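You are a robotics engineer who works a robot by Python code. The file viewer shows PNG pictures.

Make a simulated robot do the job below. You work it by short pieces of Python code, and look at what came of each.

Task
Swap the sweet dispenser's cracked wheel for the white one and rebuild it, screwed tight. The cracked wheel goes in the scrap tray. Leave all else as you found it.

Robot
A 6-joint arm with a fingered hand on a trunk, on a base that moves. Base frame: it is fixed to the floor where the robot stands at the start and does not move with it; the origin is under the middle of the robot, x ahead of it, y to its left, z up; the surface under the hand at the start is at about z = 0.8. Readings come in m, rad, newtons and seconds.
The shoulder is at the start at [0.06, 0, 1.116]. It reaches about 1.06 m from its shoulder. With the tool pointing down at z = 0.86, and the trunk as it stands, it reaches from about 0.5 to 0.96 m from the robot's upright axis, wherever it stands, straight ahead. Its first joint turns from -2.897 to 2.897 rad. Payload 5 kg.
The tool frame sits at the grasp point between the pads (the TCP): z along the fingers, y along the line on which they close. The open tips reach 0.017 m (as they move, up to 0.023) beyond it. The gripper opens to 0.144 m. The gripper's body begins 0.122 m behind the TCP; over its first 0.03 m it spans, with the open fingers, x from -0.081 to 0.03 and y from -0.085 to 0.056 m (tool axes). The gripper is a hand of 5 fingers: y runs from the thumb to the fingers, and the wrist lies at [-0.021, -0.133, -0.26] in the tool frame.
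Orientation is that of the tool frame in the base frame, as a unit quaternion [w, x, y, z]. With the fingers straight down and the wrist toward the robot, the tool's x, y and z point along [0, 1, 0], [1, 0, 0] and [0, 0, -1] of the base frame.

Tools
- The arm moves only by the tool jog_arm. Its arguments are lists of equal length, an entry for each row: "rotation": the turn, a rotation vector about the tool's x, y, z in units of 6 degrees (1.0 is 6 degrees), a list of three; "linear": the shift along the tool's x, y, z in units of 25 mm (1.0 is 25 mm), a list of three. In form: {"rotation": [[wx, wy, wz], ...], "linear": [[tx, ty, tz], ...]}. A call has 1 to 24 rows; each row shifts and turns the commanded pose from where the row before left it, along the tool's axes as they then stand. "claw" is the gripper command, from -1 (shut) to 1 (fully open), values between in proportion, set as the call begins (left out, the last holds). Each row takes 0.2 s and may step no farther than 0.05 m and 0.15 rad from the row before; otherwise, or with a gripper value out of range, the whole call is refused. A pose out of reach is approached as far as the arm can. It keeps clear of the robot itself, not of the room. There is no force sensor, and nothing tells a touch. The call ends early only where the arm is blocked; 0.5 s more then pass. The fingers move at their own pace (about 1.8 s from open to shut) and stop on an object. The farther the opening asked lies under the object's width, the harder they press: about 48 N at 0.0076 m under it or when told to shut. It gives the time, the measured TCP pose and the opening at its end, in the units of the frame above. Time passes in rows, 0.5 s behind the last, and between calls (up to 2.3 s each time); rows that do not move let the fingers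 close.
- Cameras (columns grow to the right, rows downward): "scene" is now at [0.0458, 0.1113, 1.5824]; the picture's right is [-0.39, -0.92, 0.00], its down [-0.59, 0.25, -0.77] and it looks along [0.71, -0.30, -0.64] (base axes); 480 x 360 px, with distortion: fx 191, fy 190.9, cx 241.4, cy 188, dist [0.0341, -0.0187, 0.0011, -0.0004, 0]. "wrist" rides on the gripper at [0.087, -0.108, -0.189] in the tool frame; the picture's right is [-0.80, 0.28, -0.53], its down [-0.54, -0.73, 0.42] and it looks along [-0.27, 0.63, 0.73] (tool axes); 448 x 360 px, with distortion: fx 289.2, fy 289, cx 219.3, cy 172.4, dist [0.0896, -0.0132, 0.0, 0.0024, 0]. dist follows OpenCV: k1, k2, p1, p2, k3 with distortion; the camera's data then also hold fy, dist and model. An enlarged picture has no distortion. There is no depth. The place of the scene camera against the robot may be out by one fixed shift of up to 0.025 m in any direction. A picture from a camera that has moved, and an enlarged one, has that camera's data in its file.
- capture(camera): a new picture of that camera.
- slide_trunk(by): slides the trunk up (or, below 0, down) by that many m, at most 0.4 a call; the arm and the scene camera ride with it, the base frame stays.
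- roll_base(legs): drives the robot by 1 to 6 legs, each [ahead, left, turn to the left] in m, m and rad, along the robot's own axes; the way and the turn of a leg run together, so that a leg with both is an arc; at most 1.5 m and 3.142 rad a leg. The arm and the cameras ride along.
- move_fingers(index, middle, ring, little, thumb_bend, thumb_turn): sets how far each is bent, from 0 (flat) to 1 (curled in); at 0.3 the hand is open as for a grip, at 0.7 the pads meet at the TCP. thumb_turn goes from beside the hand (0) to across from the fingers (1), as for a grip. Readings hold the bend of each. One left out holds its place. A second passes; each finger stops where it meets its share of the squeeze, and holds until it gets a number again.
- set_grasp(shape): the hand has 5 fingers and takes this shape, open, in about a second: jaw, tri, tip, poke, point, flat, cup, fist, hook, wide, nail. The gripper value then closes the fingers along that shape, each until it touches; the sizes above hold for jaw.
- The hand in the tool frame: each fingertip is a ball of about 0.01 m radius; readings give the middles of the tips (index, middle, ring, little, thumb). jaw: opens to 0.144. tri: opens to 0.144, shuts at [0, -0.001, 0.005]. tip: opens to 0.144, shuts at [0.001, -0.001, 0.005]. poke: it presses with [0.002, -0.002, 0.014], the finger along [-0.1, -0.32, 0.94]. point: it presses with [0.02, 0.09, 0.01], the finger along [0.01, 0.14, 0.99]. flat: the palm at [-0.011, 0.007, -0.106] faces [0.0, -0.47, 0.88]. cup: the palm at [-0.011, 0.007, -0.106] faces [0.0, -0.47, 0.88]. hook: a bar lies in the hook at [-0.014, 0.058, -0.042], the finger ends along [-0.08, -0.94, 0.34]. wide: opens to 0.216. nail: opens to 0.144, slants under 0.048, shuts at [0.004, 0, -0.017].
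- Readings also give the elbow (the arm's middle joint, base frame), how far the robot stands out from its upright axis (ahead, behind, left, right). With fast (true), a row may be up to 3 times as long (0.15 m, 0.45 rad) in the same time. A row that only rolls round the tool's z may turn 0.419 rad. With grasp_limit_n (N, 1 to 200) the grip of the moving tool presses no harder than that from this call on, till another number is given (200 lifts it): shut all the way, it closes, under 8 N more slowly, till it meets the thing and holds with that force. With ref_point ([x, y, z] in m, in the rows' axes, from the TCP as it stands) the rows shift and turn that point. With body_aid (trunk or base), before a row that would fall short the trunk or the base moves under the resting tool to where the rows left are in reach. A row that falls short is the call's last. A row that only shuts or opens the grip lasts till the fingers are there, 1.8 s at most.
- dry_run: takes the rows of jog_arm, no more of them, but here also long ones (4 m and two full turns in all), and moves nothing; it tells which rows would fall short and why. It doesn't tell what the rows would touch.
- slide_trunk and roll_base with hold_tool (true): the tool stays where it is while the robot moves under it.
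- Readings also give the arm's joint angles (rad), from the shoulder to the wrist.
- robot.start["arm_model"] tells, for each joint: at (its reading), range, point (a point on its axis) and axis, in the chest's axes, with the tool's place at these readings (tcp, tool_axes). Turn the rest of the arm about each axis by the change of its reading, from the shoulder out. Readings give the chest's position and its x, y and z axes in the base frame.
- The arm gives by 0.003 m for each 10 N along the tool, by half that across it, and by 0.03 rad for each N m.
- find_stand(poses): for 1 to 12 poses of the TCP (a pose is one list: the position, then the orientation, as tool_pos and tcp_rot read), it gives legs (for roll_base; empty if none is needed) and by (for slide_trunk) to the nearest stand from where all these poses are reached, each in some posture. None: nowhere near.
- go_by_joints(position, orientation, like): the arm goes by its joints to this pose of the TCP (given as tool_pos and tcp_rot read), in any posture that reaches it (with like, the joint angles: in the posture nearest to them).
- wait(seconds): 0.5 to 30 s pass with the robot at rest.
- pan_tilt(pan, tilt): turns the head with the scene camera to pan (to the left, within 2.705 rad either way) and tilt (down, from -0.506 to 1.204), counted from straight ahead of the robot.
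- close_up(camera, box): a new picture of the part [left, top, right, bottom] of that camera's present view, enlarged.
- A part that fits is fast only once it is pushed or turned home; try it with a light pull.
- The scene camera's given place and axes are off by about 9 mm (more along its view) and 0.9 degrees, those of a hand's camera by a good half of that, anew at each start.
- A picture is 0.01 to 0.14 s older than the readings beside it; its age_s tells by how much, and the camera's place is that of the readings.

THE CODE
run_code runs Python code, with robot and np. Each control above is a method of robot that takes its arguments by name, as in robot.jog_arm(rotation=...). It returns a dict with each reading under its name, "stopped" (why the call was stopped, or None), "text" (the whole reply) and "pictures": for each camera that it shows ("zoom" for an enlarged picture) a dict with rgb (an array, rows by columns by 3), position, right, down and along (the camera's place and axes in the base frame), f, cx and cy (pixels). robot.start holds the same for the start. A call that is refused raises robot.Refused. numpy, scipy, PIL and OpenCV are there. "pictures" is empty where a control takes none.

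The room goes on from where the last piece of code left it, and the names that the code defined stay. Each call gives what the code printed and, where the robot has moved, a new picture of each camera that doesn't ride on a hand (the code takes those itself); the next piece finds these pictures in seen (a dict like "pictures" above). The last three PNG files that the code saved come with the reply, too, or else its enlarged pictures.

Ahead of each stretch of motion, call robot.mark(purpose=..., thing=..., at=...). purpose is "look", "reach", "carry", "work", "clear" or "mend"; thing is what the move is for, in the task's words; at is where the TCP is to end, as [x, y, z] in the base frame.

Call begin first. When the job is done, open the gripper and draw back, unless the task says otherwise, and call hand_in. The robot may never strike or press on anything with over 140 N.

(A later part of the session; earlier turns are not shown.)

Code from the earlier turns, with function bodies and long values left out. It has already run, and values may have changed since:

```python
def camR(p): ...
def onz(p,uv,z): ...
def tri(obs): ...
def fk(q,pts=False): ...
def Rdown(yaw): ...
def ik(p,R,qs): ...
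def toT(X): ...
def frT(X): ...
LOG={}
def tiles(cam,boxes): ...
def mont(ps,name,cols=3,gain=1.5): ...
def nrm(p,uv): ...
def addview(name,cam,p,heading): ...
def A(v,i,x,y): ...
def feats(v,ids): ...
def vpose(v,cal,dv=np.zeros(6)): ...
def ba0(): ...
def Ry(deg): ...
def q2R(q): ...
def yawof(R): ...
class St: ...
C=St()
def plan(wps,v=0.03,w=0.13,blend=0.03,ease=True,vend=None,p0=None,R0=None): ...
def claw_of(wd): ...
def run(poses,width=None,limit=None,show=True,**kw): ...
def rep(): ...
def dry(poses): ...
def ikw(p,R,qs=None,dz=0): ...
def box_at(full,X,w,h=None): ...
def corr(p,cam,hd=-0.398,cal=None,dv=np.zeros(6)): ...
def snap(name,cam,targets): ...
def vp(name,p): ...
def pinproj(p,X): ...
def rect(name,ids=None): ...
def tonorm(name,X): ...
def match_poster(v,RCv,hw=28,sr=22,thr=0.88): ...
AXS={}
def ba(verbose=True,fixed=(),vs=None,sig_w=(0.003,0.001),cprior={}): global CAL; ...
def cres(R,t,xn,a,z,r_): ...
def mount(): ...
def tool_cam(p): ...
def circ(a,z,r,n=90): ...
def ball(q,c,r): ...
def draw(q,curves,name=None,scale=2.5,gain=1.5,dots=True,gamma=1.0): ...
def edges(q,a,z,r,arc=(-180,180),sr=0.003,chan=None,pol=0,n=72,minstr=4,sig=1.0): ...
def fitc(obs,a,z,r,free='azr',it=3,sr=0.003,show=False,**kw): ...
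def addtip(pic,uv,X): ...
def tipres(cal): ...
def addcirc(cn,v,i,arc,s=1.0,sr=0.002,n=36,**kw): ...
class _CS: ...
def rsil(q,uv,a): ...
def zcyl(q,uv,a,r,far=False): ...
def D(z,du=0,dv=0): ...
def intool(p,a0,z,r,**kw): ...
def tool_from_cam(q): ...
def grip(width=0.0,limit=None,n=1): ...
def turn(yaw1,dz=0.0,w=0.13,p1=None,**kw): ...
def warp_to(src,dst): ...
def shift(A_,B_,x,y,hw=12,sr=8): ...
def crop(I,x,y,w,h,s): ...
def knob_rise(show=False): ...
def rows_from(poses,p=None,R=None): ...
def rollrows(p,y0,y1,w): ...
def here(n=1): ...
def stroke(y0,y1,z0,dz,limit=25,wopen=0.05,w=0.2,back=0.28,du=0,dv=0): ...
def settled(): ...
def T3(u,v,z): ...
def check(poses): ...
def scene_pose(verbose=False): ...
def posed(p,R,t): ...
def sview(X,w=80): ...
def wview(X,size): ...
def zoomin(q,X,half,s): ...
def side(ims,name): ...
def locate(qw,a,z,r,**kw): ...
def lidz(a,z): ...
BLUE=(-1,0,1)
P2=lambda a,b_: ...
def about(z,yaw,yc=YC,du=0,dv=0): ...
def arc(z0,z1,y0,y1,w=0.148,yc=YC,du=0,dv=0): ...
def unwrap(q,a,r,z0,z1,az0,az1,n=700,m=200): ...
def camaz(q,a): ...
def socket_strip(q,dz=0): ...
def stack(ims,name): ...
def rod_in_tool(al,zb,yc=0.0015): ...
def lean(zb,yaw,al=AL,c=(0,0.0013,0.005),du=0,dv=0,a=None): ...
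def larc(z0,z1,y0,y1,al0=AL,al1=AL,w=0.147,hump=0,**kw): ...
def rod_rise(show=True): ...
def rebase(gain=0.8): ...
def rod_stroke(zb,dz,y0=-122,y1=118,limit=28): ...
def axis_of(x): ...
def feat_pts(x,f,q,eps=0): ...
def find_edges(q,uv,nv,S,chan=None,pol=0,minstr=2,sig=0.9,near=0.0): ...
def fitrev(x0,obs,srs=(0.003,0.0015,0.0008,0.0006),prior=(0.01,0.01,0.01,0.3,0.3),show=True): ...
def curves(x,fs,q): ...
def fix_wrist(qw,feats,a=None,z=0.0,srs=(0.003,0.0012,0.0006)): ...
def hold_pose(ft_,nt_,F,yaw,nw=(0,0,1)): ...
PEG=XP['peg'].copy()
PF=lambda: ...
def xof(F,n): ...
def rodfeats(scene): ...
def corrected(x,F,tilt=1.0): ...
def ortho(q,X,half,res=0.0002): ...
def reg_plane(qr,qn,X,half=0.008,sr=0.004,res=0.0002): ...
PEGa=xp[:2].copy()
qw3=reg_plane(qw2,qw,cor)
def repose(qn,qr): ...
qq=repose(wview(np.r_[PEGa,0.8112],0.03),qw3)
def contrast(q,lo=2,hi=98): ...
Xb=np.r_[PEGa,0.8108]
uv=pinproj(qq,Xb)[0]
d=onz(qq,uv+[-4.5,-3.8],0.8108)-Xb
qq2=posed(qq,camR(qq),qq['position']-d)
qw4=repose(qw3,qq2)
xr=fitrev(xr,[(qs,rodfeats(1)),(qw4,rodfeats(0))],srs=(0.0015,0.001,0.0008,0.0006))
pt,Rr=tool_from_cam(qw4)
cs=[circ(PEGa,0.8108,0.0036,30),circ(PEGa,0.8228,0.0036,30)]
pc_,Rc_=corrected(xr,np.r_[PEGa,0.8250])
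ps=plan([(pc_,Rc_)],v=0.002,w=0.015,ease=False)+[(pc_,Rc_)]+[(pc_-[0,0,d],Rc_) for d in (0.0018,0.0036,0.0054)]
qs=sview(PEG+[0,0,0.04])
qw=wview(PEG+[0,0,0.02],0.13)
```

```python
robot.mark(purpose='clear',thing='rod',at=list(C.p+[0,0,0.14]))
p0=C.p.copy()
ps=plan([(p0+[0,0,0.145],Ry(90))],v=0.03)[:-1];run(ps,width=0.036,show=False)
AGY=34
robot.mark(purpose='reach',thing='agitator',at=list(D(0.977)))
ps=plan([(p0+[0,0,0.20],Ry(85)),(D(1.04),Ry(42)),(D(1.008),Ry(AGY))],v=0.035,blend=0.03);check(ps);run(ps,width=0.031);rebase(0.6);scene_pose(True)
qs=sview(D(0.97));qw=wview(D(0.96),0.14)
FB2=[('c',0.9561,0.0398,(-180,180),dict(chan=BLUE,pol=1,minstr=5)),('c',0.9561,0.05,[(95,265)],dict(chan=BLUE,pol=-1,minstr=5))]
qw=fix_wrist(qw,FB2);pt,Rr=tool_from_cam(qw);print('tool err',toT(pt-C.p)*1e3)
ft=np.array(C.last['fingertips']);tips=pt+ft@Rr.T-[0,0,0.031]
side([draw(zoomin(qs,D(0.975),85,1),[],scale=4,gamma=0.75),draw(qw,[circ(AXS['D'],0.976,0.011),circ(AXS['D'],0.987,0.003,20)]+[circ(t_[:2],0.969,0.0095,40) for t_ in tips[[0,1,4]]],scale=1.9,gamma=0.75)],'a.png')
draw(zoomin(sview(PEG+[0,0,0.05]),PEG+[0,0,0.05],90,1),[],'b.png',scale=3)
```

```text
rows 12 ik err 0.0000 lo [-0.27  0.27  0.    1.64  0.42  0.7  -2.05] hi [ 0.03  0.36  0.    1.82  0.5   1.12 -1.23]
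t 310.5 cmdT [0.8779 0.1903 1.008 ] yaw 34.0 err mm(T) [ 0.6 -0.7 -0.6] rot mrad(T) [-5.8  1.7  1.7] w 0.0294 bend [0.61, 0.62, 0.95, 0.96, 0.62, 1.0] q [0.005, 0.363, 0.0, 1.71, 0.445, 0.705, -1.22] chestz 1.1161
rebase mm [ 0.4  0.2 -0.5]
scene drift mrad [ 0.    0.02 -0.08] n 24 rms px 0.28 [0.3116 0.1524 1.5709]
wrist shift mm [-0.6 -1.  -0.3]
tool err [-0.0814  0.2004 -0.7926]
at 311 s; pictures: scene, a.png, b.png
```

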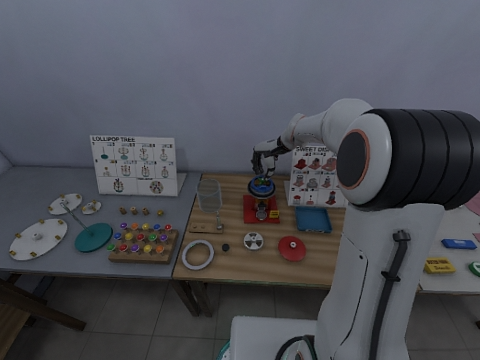

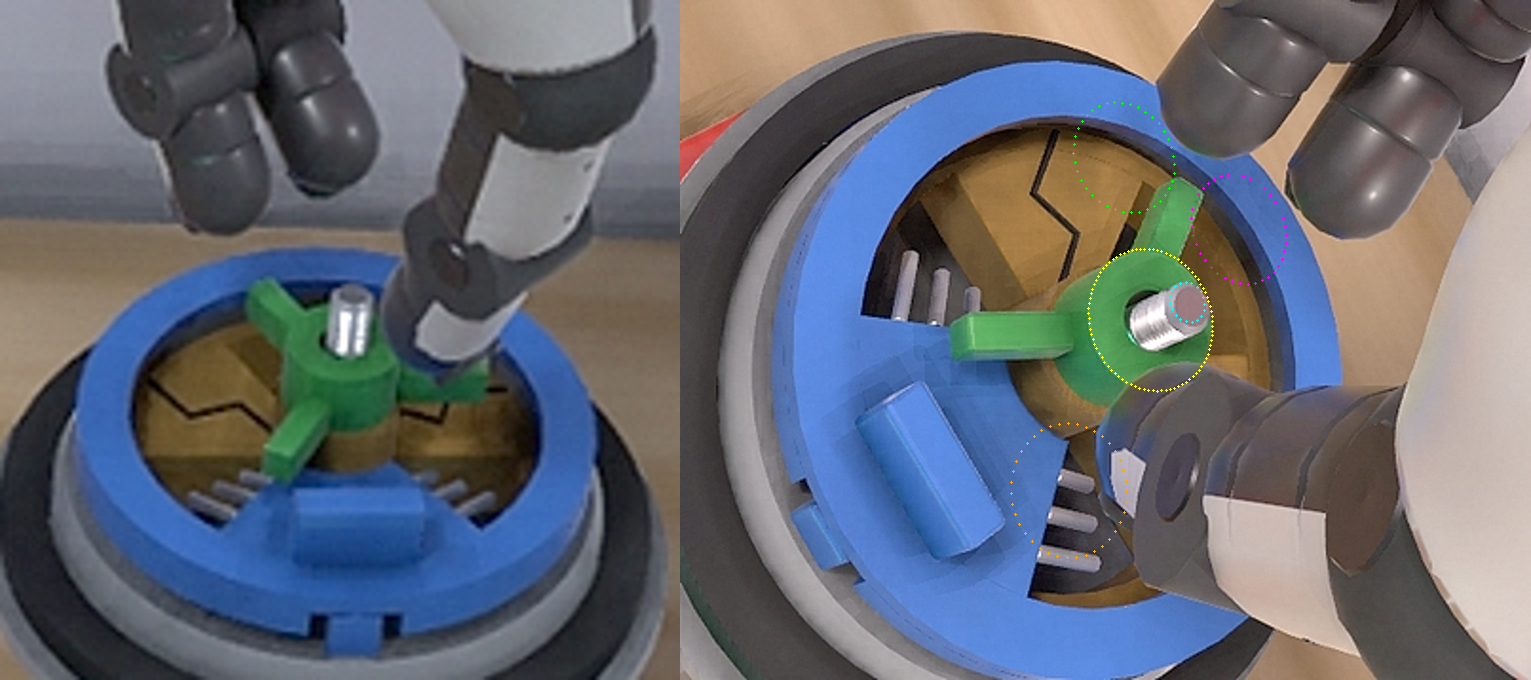

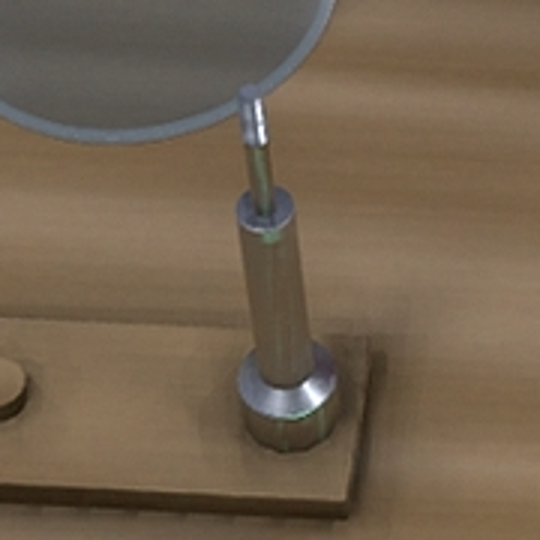

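```python
AG=about(0.9776,AGY,yc=0.0012)
run(plan([AG],v=0.009));
run(here(4),width=0.011,limit=10);print(np.array(C.last['fingertips'])[[0,1,4]])
A1=sview(D(0.97))
robot.mark(purpose='carry',thing='agitator',at=list(T3(0.66,-0.06,0.818)))
run(plan([(AG[0]+[0,0,0.006],AG[1])],v=0.003));settled();print(np.array(C.last['fingertips'])[[0,1,4]])
A2=sview(D(0.97));qw=wview(D(0.975),0.09)
side([draw(zoomin(A1,D(0.97),60,1),[],scale=4,gamma=0.75),draw(zoomin(A2,D(0.97),60,1),[],scale=4,gamma=0.75),draw(qw,[],scale=1.35,gamma=0.75)],'a.png')
```

```text
t 312.0 cmdT [0.8769 0.1896 0.9776] yaw 34.0 err mm(T) [-1.  -0.5 -1.5] rot mrad(T) [-3.3  3.1  1.7] w 0.0294 bend [0.61, 0.62, 0.95, 0.96, 0.62, 1.0] q [0.009, 0.396, 0.0, 1.744, 0.525, 0.648, -1.279] chestz 1.1161
t 313.8 cmdT [0.8769 0.1896 0.9776] yaw 34.0 err mm(T) [-0.9 -0.4 -1.3] rot mrad(T) [-5.8  1.7  1.7] w 0.013 bend [0.67, 0.68, 1.0, 1.0, 0.66, 1.0] q [0.007, 0.396, 0.0, 1.744, 0.525, 0.646, -1.279] chestz 1.1161
[[ 0.0114  0.0154  0.0059]
 [-0.0122  0.0148  0.0054]
 [-0.0006 -0.0173  0.003 ]]
t 314.7 cmdT [0.8769 0.1896 0.9836] yaw 34.0 err mm(T) [-0.8 -1.2 -0.5] rot mrad(T) [-5.8  1.7  4.5] w 0.0129 bend [0.67, 0.68, 1.0, 1.0, 0.66, 1.0] q [0.007, 0.389, 0.0, 1.738, 0.51, 0.656, -1.269] chestz 1.116
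settled err mm [-0.1  0.2 -0. ] mrad [-5.   3.5  1. ]
[[ 0.0114  0.0154  0.0059]
 [-0.0122  0.0148  0.0054]
 [-0.0006 -0.0173  0.003 ]]
at 315 s; pictures: scene, a.png
```

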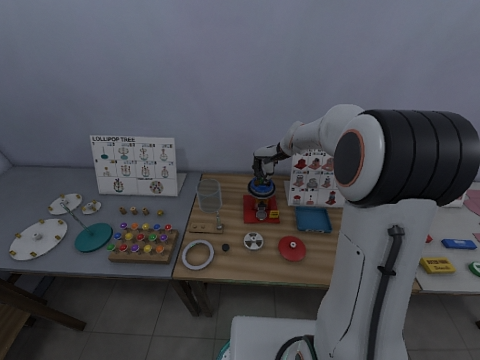

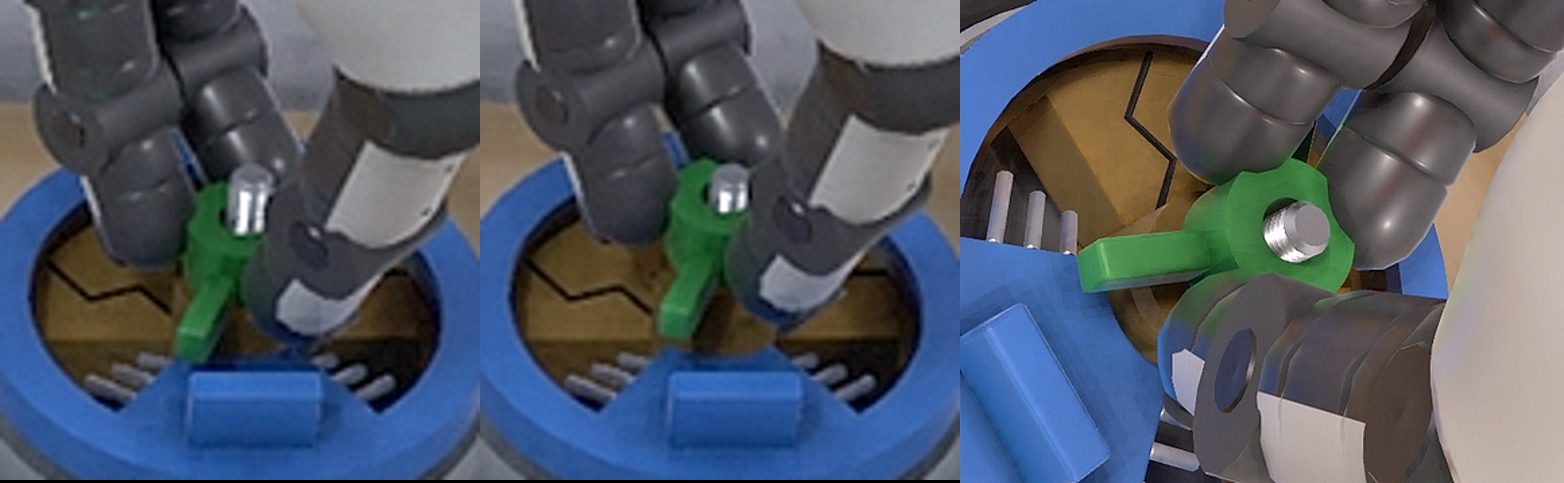

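```python
AP=T3(0.658,-0.045,0.8255)
p1=plan([(AG[0]+[0,0,0.03],AG[1])],v=0.006,ease=False)
p2=plan([(AG[0]+[0,0,0.055],AG[1]),(T3(0.75,0.06,1.03),Ry(34)),(AP+[0,0,0.07],Ry(34)),(AP,Ry(34))],v=0.038,blend=0.03,p0=p1[-1][0],R0=AG[1])
check(p1+p2);run(p1+p2);rebase(0.7);scene_pose(True)
qs=sview(D(0.965));LOG['a_blue']=qs
draw(zoomin(qs,D(0.96),85,1),[],'a.png',scale=5,gamma=0.75)
qw=wview(C.p,0.09);draw(qw,[],'b.png',scale=1.5,gamma=0.75)
run(plan([(T3(0.658,-0.045,0.8170),Ry(34))],v=0.004));settled()
```

```text
rows 18 ik err 0.0000 lo [ 0.01  0.07  0.    1.7   0.42  0.66 -2.5 ] hi [ 0.64  0.39  0.    2.27  1.04  0.86 -1.2 ]
t 318.9 cmdT [ 0.658  -0.045   0.8255] yaw 34.0 err mm(T) [-0.2 -0.7  0.5] rot mrad(T) [-3.3  3.1  1.7] w 0.0117 bend [0.67, 0.68, 1.0, 1.0, 0.67, 1.0] q [0.641, 0.382, 0.0, 2.26, 1.025, 0.749, -2.491] chestz 1.1145
rebase mm [ 0.4 -0.6  0.9]
scene drift mrad [0.   0.23 0.16] n 22 rms px 0.06 [0.3103 0.1516 1.571 ]
t 320.2 cmdT [ 0.658 -0.045  0.817] yaw 34.0 err mm(T) [-0.2 -0.2 -0.1] rot mrad(T) [-3.8  1.1  1.7] w 0.0116 bend [0.67, 0.67, 1.0, 1.0, 0.66, 1.0] q [0.639, 0.407, 0.0, 2.26, 1.058, 0.74, -2.525] chestz 1.1145
settled err mm [-0.2 -1.3  1.6] mrad [-3.   3.3  0.6]
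at 320 s; pictures: scene, a.png, b.png
```

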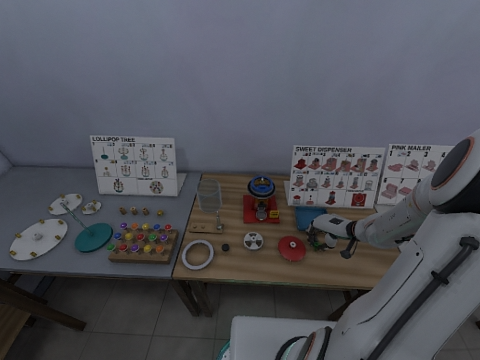

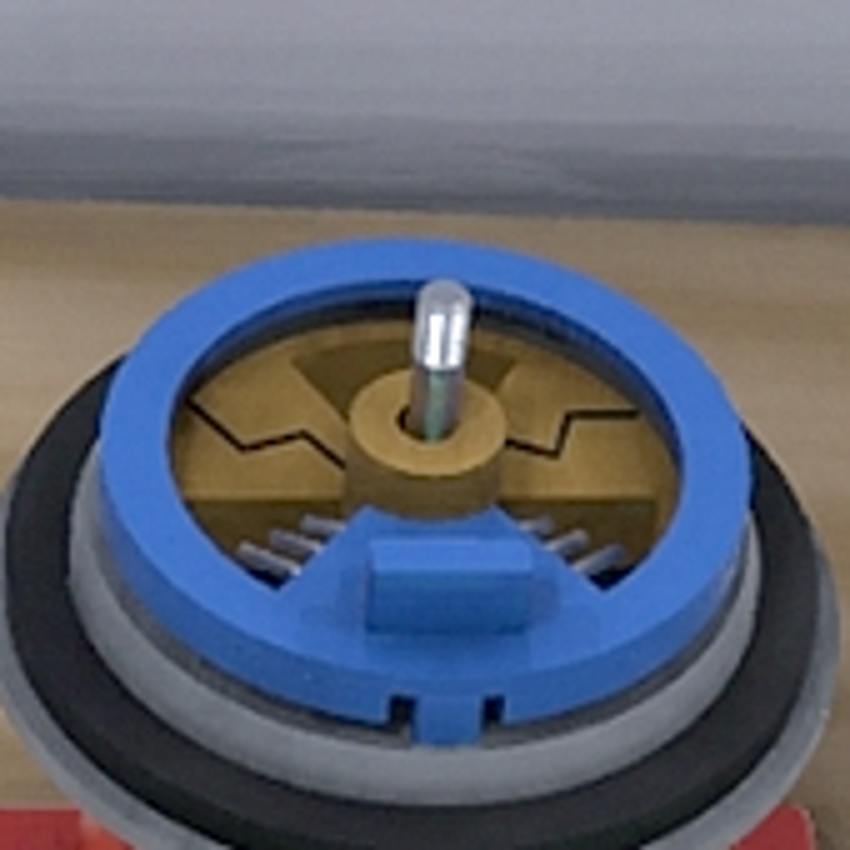

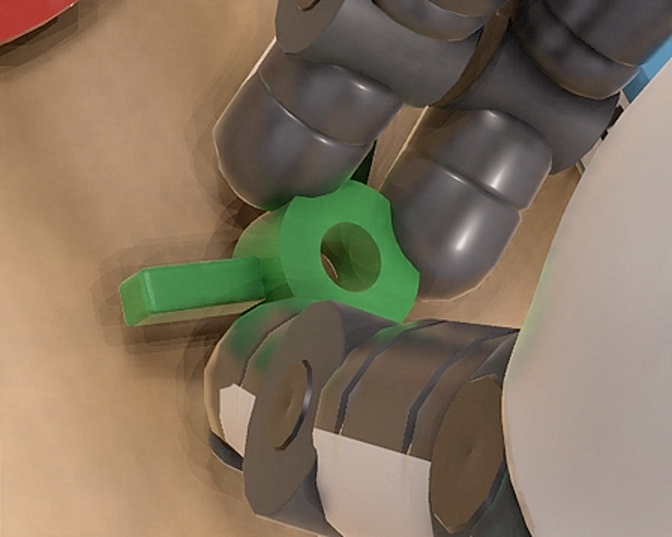

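```python
AG_PARK=dict(cmd=C.p.copy(),R=C.R.copy(),tcp=np.array(C.last['tool_pos']))
qz=zoomin(qs,D(0.96),85,1)
hc=[onz(qz,(np.array(u)+0.5)/5-0.5,0.969) for u in ((371,567),(371,540),(534,541),(534,568))]
print([np.round(toT(h-D(0)),4) for h in hc]);HC=np.mean(hc,0);print(toT(HC-D(0)))
lug=[onz(qz,(np.array(u)+0.5)/5-0.5,0.952) for u in ((417,697),(480,697))];notch=[onz(qz,(np.array(u)+0.5)/5-0.5,0.952) for u in ((388,696),(504,696))]
print('lug',[np.round(toT(h-D(0)),4) for h in lug],'notch',[np.round(toT(h-D(0)),4) for h in notch])
dd=toT(HC-D(0));BY=np.degrees(np.arctan2(-dd[1],-dd[0]));print('ring yaw',BY,np.hypot(*dd[:2]))
robot.mark(purpose='clear',thing='agitator',at=list(C.p+[0,0,0.06]))
grip(0.03)
p0=C.p.copy();BH=np.r_[HC[:2],0.9722]
robot.mark(purpose='reach',thing='blue ring',at=list(BH))
ps=plan([(p0+[0,0,0.07],Ry(34)),(T3(0.74,0.07,1.02),Ry(20)),(BH+[0,0,0.055],Ry(BY)),(BH+[0,0,0.028],Ry(BY))],v=0.04,blend=0.035);check(ps)
run(ps[:3],show=False);run(ps[3:],width=0.019);rebase(0.6);scene_pose()
qs=sview(D(0.97));qw=fix_wrist(wview(D(0.96),0.15),FB2);pt,Rr=tool_from_cam(qw);print('tool err',toT(pt-C.p)*1e3)
ft=np.array(C.last['fingertips']);tips=pt+ft@Rr.T-[0,0,0.028];print(ft[[0,1,4]])
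side([draw(zoomin(qs,D(0.975),85,1),[],scale=4,gamma=0.75),draw(qw,[np.array(hc)]+[circ(t_[:2],0.968,0.0105,40) for t_ in tips[[0,1,4]]],scale=1.9,gamma=0.75)],'a.png')
draw(zoomin(sview(AG_PARK['cmd']),AG_PARK['cmd'],60,1),[],'b.png',scale=3)
```

```text
[array([-0.0407,  0.011 ,  0.969 ]), array([-0.0349,  0.0109,  0.969 ]), array([-0.0339, -0.0134,  0.969 ]), array([-0.0397, -0.0131,  0.969 ])]
[-0.0373 -0.0012  0.969 ]
lug [array([-0.0506,  0.0032,  0.952 ]), array([-0.0501, -0.0062,  0.952 ])] notch [array([-0.0506,  0.0075,  0.952 ]), array([-0.0497, -0.0098,  0.952 ])]
ring yaw 1.7689998565890752 0.037320354684809445
t 321.7 cmdT [ 0.658 -0.045  0.817] yaw 34.0 err mm(T) [-1.7 -0.5  0.9] rot mrad(T) [-3.3  3.1  1.7] w 0.0356 bend [0.6, 0.62, 0.95, 0.96, 0.6, 1.0] q [0.641, 0.407, 0.0, 2.26, 1.054, 0.74, -2.524] chestz 1.1145
rows 13 ik err 0.0000 lo [-0.13 -0.02  0.    1.94 -0.29  0.4  -2.46] hi [0.64 0.35 0.   2.27 1.   0.8  0.16]
t 326.4 cmdT [0.8406 0.1891 1.0002] yaw 1.8 err mm(T) [-0.8  1.7 -0.3] rot mrad(T) [2.2 3.4 4.7] w 0.019 bend [0.64, 0.65, 0.95, 0.96, 0.65, 1.0] q [-0.129, 0.201, 0.0, 1.957, -0.264, 0.403, 0.131] chestz 1.1164
rebase mm [-0.8  0.8 -0.6]
wrist shift mm [ 1.5 -0.8  0.9]
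tool err [ 0.4855 -0.6482 -0.1575]
[[ 0.0115  0.0202  0.0051]
 [-0.0115  0.0203  0.0058]
 [-0.0002 -0.0212  0.0046]]
at 326 s; pictures: scene, a.png, b.png
```

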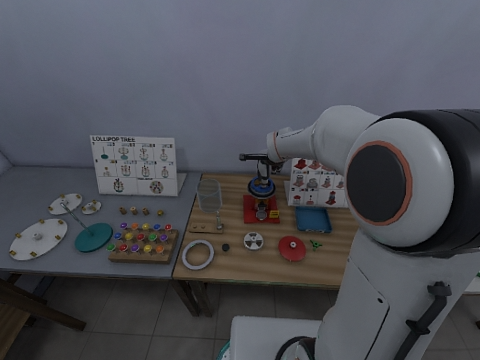

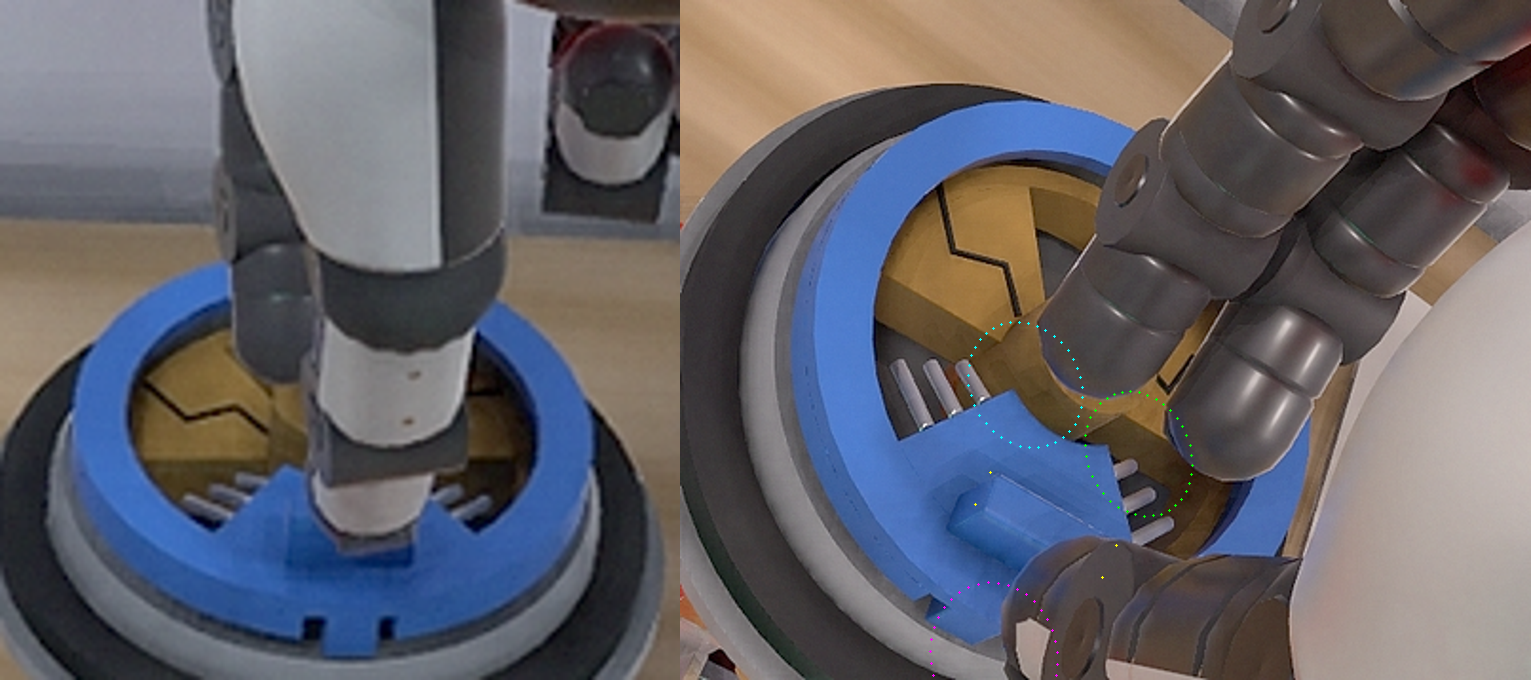

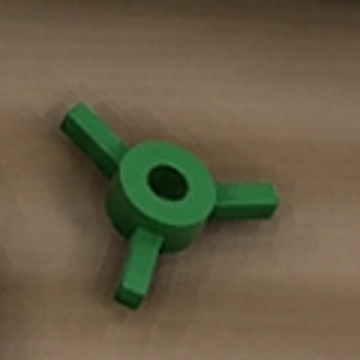

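```python
BH=np.r_[HC[:2],0.9712]+frT([-0.0012,0.0005,0])
run(here(1)+plan([(BH,Ry(BY))],v=0.007),width=0.0125);settled();print(np.array(C.last['fingertips'])[[0,1,4]])
W1_=wview(D(0.965,-0.02),0.11)
BH2=BH+frT([0.001,0,0])
run([(BH2,Ry(BY))]*4,width=0.0,limit=14);print(np.array(C.last['fingertips'])[[0,1,4]])
A1=sview(D(0.97))
robot.mark(purpose='carry',thing='blue ring',at=list(T3(0.62,-0.17,0.826)))
run(plan([(BH2+[0,0,0.005],Ry(BY))],v=0.0025));settled();print(np.array(C.last['fingertips'])[[0,1,4]])
A2=sview(D(0.97));qw=wview(D(0.965,-0.02),0.11)
side([draw(zoomin(A1,D(0.96),80,1),[],scale=4.5,gamma=0.75),draw(zoomin(A2,D(0.96),80,1),[],scale=4.5,gamma=0.75)],'a.png')
side([draw(W1_,[],scale=1.6,gamma=0.75),draw(qw,[],scale=1.6,gamma=0.75)],'b.png')
```

```text
t 328.5 cmdT [0.8394 0.1896 0.9712] yaw 1.8 err mm(T) [ 0.4 -2.6  1. ] rot mrad(T) [5.5 1.2 0.3] w 0.0115 bend [0.67, 0.67, 0.95, 0.96, 0.67, 1.0] q [-0.126, 0.237, 0.0, 1.984, -0.279, 0.326, 0.188] chestz 1.1164
settled err mm [ 0.4 -2.4 -0.1] mrad [ 5.4  1.1 -0.8]
[[ 0.0119  0.0163  0.0066]
 [-0.0129  0.0154  0.0062]
 [-0.0005 -0.017   0.0048]]
t 329.7 cmdT [0.8404 0.1896 0.9712] yaw 1.8 err mm(T) [-0.  -2.7  0.8] rot mrad(T) [ 4.4 -0.5 -2.5] w 0.0007 bend [0.7, 0.7, 0.98, 0.99, 0.7, 1.0] q [-0.124, 0.239, 0.0, 1.983, -0.278, 0.323, 0.19] chestz 1.1163
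[[ 0.0121  0.0096  0.0046]
 [-0.0129  0.0099  0.0056]
 [ 0.0006 -0.01    0.0041]]
t 330.9 cmdT [0.8404 0.1896 0.9762] yaw 1.8 err mm(T) [ 0.6 -1.1 -0.6] rot mrad(T) [2.8 0.6 0.3] w 0.0 bend [0.7, 0.7, 1.0, 1.0, 0.7, 1.0] q [-0.126, 0.236, 0.0, 1.977, -0.276, 0.34, 0.178] chestz 1.1164
settled err mm [-0.5 -0.8 -1.6] mrad [4.  6.3 2.1]
[[ 0.0124  0.0092  0.0048]
 [-0.0135  0.0087  0.0047]
 [ 0.0006 -0.0082  0.0035]]
at 331 s; pictures: scene, a.png, b.png
```

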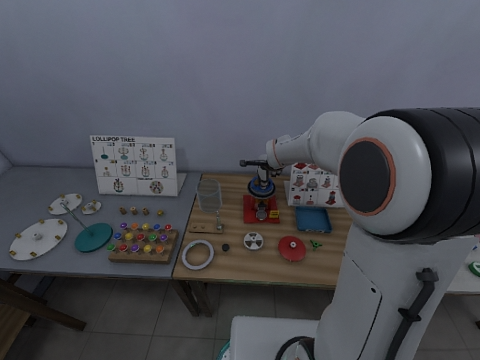

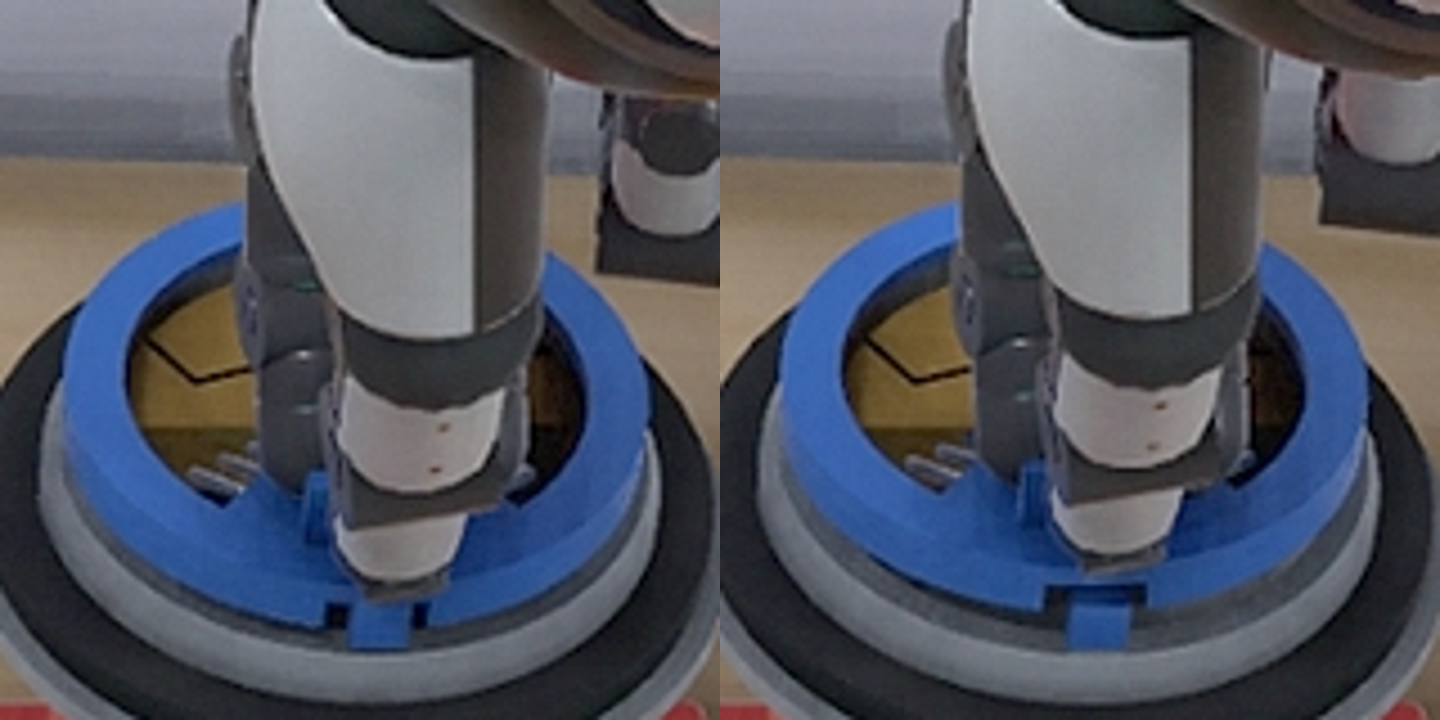

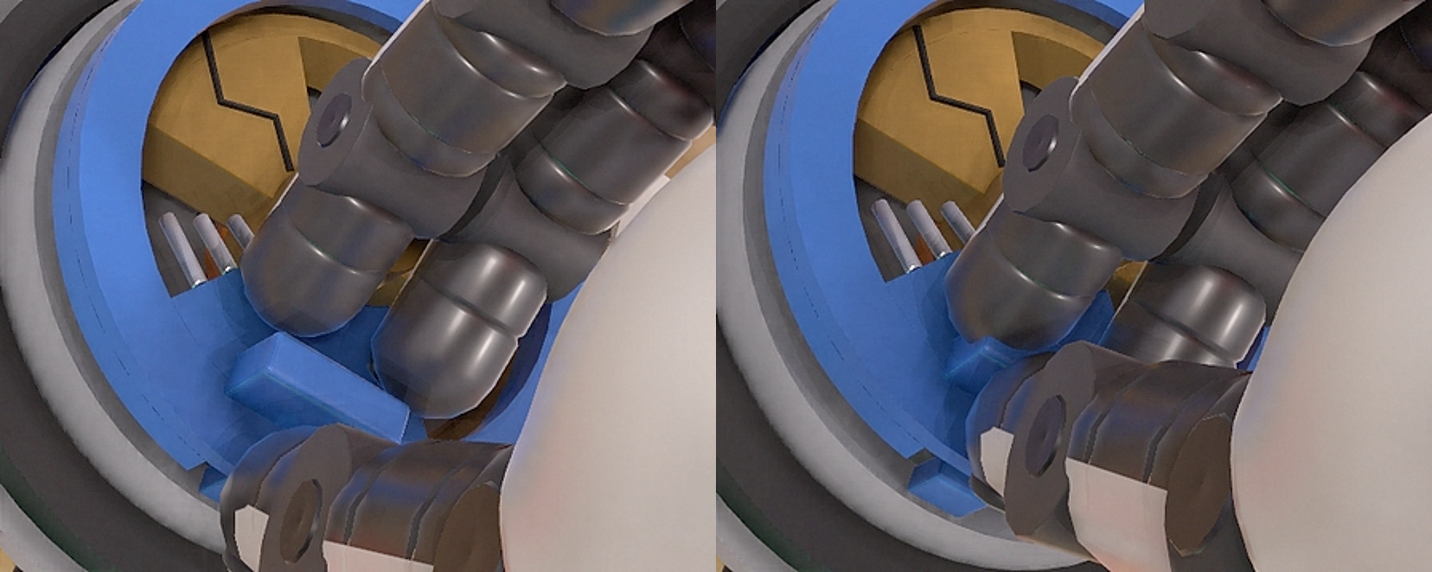

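```python
run(plan([(BH2+[0,0,0.012],Ry(BY))],v=0.0025));settled();print(np.array(C.last['fingertips'])[[0,1,4]]);scene_pose()
qs=sview(D(0.97));qw=wview(D(0.962,-0.01),0.16)
FH=[('c',0.9283,0.0641,(-100,100),dict(minstr=4))]
def bluefeats(scene):
    if scene: return [('c',0,0.05,[(95,150),(210,265)],dict(chan=BLUE,pol=-1,minstr=4)),('c',0,0.0398,[(50,140),(220,310)],dict(chan=BLUE,pol=1,minstr=4)),('c',-0.009,0.05,[(15,80),(-80,-15)],dict(chan=BLUE,pol=-1,minstr=4))]
    return [('c',0,0.0398,[(-130,5)],dict(chan=BLUE,pol=1,minstr=4)),('c',-0.009,0.05,[(-70,30)],dict(chan=BLUE,pol=-1,minstr=4)),('c',0,0.05,[(-140,-95)],dict(chan=BLUE,pol=-1,minstr=4))]
n0=frT([0.08,0,1]);n0/=np.linalg.norm(n0)
xb=fitrev(xof(D(0.9625),n0),[(qs,bluefeats(1)),(qw,bluefeats(0))],srs=(0.004,0.003,0.0015,0.0008))
side([draw(zoomin(qs,D(0.96),80,1),curves(xb,bluefeats(1),qs),scale=4.5,gamma=0.75),draw(qw,curves(xb,bluefeats(0),qw),scale=1.9,gamma=0.75)],'a.png')
```

```text
t 332.3 cmdT [0.8404 0.1896 0.9832] yaw 1.8 err mm(T) [ 0.2 -0.2 -0.4] rot mrad(T) [4.9 4.  0.3] w 0.0 bend [0.7, 0.7, 1.0, 1.0, 0.7, 1.0] q [-0.127, 0.225, 0.0, 1.97, -0.269, 0.358, 0.161] chestz 1.1164
settled err mm [ 0.8 -1.  -1.4] mrad [3.7 4.1 0.8]
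[[ 0.0124  0.0094  0.0054]
 [-0.0135  0.0087  0.0047]
 [ 0.     -0.0085  0.0034]]
origin [0.8794 0.1945 0.9622] axis(T) [0.035  0.0155 0.9993] sd mm/mrad [0.2 0.1 0.2 3.  2.2] [(18, 0.14), (25, 0.16), (21, 0.26), (21, 0.47), (15, 0.09), (8, 0.15)]
at 332 s; pictures: scene, a.png
```

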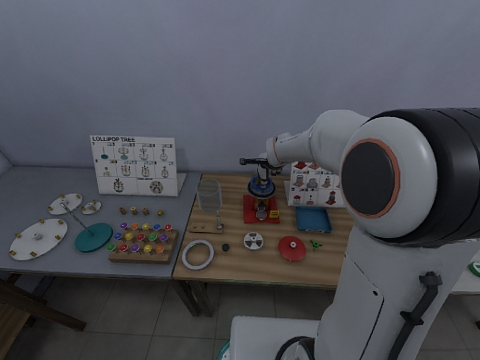

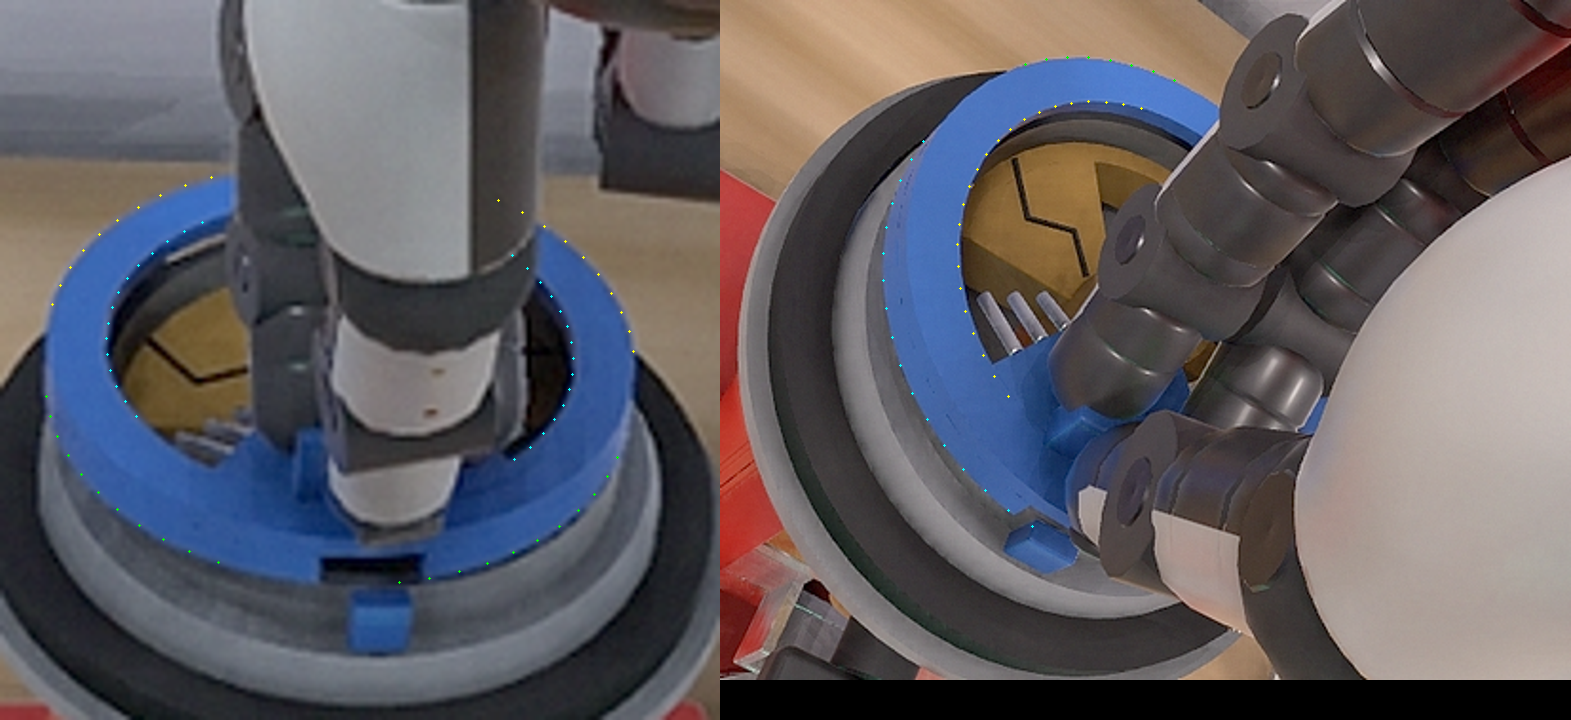

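```python
BP=T3(0.624,-0.175,0.840)
p0=C.p.copy()
p1=plan([(p0+[0,0,0.02],Ry(BY))],v=0.01,ease=False)
p2=plan([(p0+[0,0,0.062],Ry(BY)),(T3(0.72,0.03,1.045),Ry(10)),(BP+[0,0,0.08],Ry(15)),(BP,Ry(15))],v=0.034,blend=0.03,p0=p1[-1][0],R0=Ry(BY))
check(p1+p2);run(p1+p2);rebase(0.7);scene_pose(True)
qs=sview(D(0.965));LOG['a_wheel']=qs
draw(zoomin(qs,D(0.955),85,1),[],'a.png',scale=6,gamma=0.75)
cen=C.p+C.R@np.array([0.004,0.039,0.0203])
qs=sview(cen);qw=wview(cen,0.16);n0=C.R@np.array([0.015,0.035,-1])
xb=fitrev(xof(cen,n0/np.linalg.norm(n0)),[(qw,bluefeats(0))],srs=(0.004,0.003,0.0015,0.0008),prior=(.004,.004,.002,.05,.05))
side([draw(zoomin(qs,cen,80,1),[circ(xb[:2],xb[2],0.05)],scale=4.5,gamma=0.75),draw(qw,curves(xb,bluefeats(0),qw),scale=1.9,gamma=0.75)],'b.png')
```

```text
rows 21 ik err 0.0000 lo [-0.13 -0.12  0.    1.93 -0.29  0.38 -2.38] hi [0.91 0.39 0.   2.26 1.   0.83 0.17]
t 337.6 cmdT [ 0.624 -0.175  0.84 ] yaw 15.0 err mm(T) [ 0.8 -0.5  0.4] rot mrad(T) [ 0.8  6.3 -3.7] w 0.0001 bend [0.7, 0.7, 1.0, 1.0, 0.71, 1.0] q [0.901, 0.387, 0.0, 2.192, 0.993, 0.735, -2.363] chestz 1.1165
rebase mm [ 0.5 -0.6  0.1]
scene drift mrad [0.1  0.39 0.1 ] n 23 rms px 0.09 [0.3099 0.1513 1.5711]
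origin [ 0.6561 -0.1613  0.8265] axis(T) [0.066  0.0513 0.9965] sd mm/mrad [0.6 0.3 1.2 9.8 6.5] [(21, 0.17), (14, 0.21), (8, 0.22)]
at 338 s; pictures: scene, a.png, b.png
```

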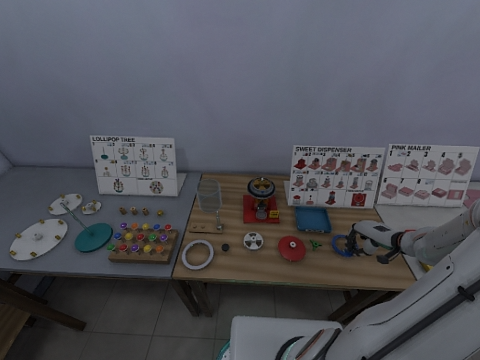

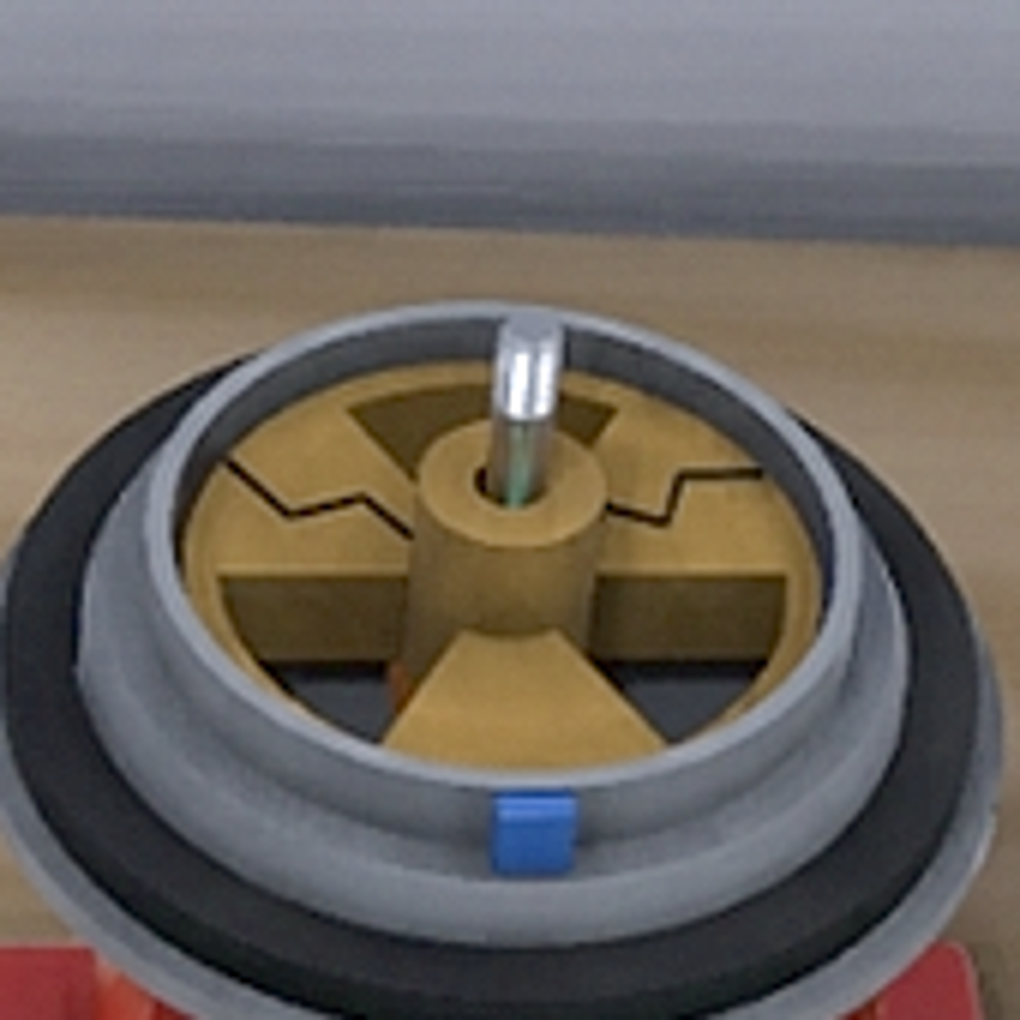

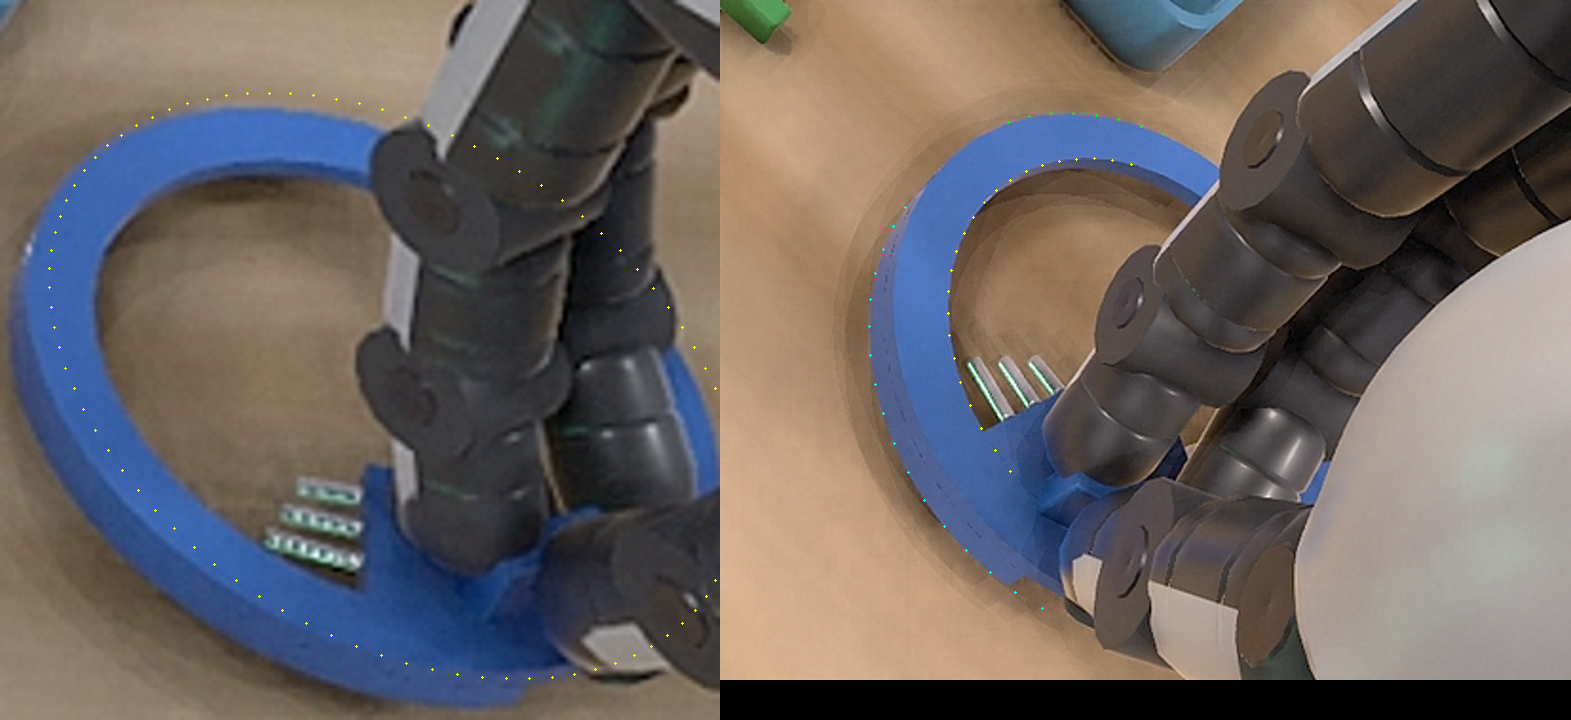

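```python
fs=[('c',0,0.05,[(-175,-100)],dict(chan=BLUE,pol=-1,minstr=4)),('c',0,0.0398,[(-175,-10)],dict(chan=BLUE,pol=1,minstr=4)),('c',-0.009,0.05,[(-80,0)],dict(chan=BLUE,pol=-1,minstr=4))]
xb=fitrev(xof(cen,n0/np.linalg.norm(n0)),[(qs,fs),(qw,bluefeats(0))],srs=(0.005,0.003,0.0015,0.0008))
side([draw(zoomin(qs,cen,80,1),curves(xb,fs,qs),scale=4.5,gamma=0.75),draw(qw,curves(xb,bluefeats(0),qw),scale=1.9,gamma=0.75)],'b.png')
print(C.R.T@(xb[:3]-C.p),C.R.T@axis_of(xb))
```

```text
origin [ 0.6584 -0.1613  0.822 ] axis(T) [0.0608 0.0081 0.9981] sd mm/mrad [0.2 0.1 0.4 4.8 3.3] [(10, 0.16), (13, 1.1), (4, 0.76), (21, 0.21), (15, 0.36), (8, 0.41)]
[0.005  0.0364 0.0182] [-0.0079  0.0608 -0.9981]
at 338 s; pictures: b.png
```

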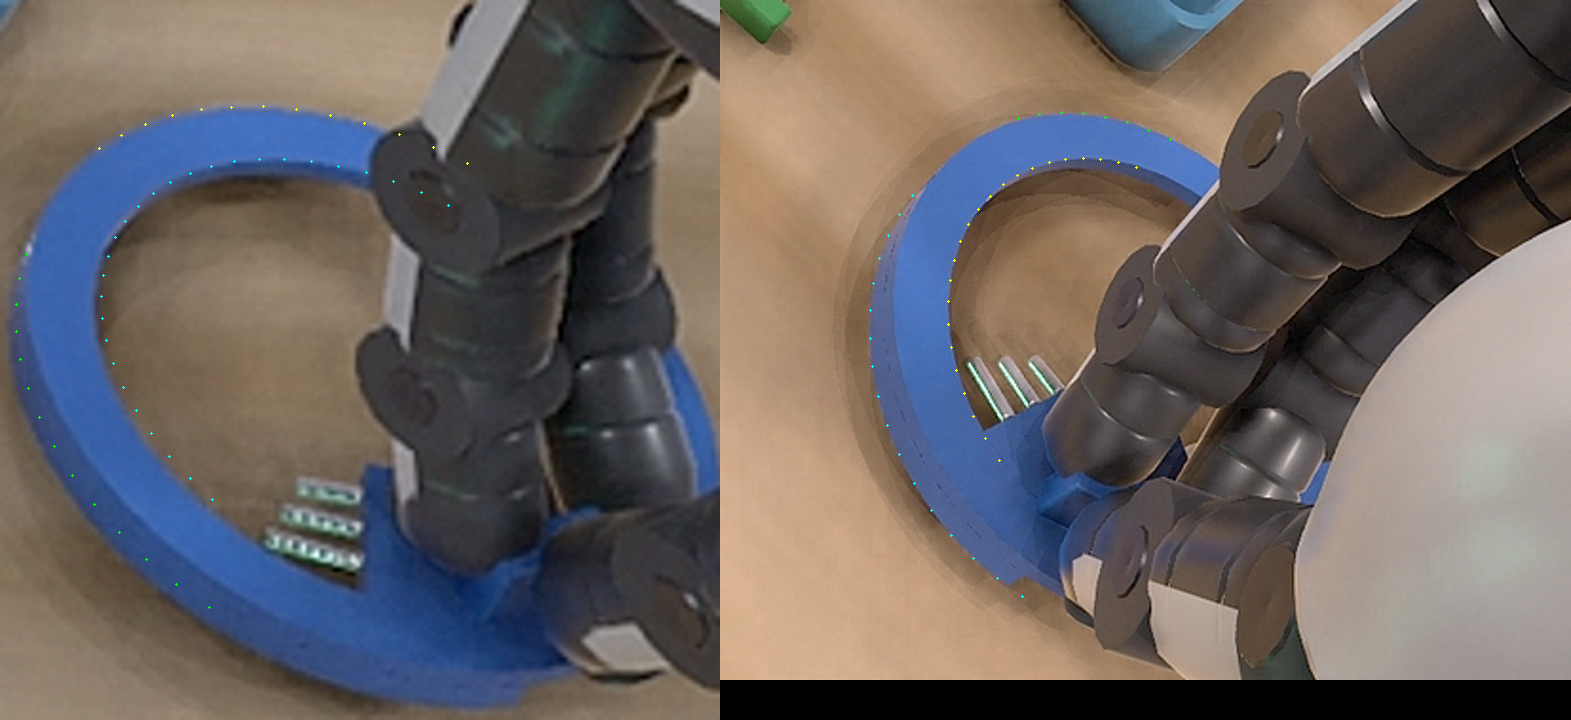

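```python
run(plan([(T3(0.624,-0.175,0.8262),Ry(15))],v=0.004));settled()
BLUE_PARK=dict(cmd=C.p.copy(),R=C.R.copy(),tcp=np.array(C.last['tool_pos']))
# the hopper and the cracked wheel, from the free view
qs=LOG['a_wheel']
xo,_=fitc([qs],AXS['D'],0.952,0.0455,free='zr',sr=0.0012,arc=(100,260),show=True,minstr=2)
xi,_=fitc([qs],AXS['D'],xo[2],0.0428,free='r',sr=0.001,arc=(-60,60),show=True,minstr=2)
xh,_=fitc([qs],AXS['D'],0.961,0.012,free='az',sr=0.0015,arc=(-180,180),show=True,minstr=1)
xh2,_=fitc([qs],AXS['D'],0.961,0.012,free='z',sr=0.0015,arc=(-70,70),show=True,minstr=1)
draw(zoomin(qs,D(0.955),85,1),[circ(y[:2],y[2],y[3]) for y in (xo,xi,xh2)]+[circ(AXS['D'],0.945,0.041),circ(AXS['D'],0.987,0.003,20)],'a.png',scale=6,gamma=0.75)
```

```text
t 339.0 cmdT [ 0.624  -0.175   0.8262] yaw 15.0 err mm(T) [ 0.5  0.1 -1.2] rot mrad(T) [ 3.6  2.7 -2.4] w 0.0001 bend [0.7, 0.7, 1.0, 1.0, 0.7, 1.0] q [0.902, 0.422, 0.0, 2.192, 1.04, 0.724, -2.414] chestz 1.1165
settled err mm [-0.2  0.4  0.4] mrad [ 2.6  2.1 -3.2]
fit uv [0.8779 0.1903] z 0.9487 r 0.0459 n [29] med px 0.30
fit uv [0.8779 0.1903] z 0.9487 r 0.0429 n [17] med px 0.29
fit uv [0.8805 0.1909] z 0.9589 r 0.0120 n [72] med px 0.09
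fit uv [0.8779 0.1903] z 0.9612 r 0.0120 n [28] med px 0.51
at 339 s; pictures: scene, a.png
```

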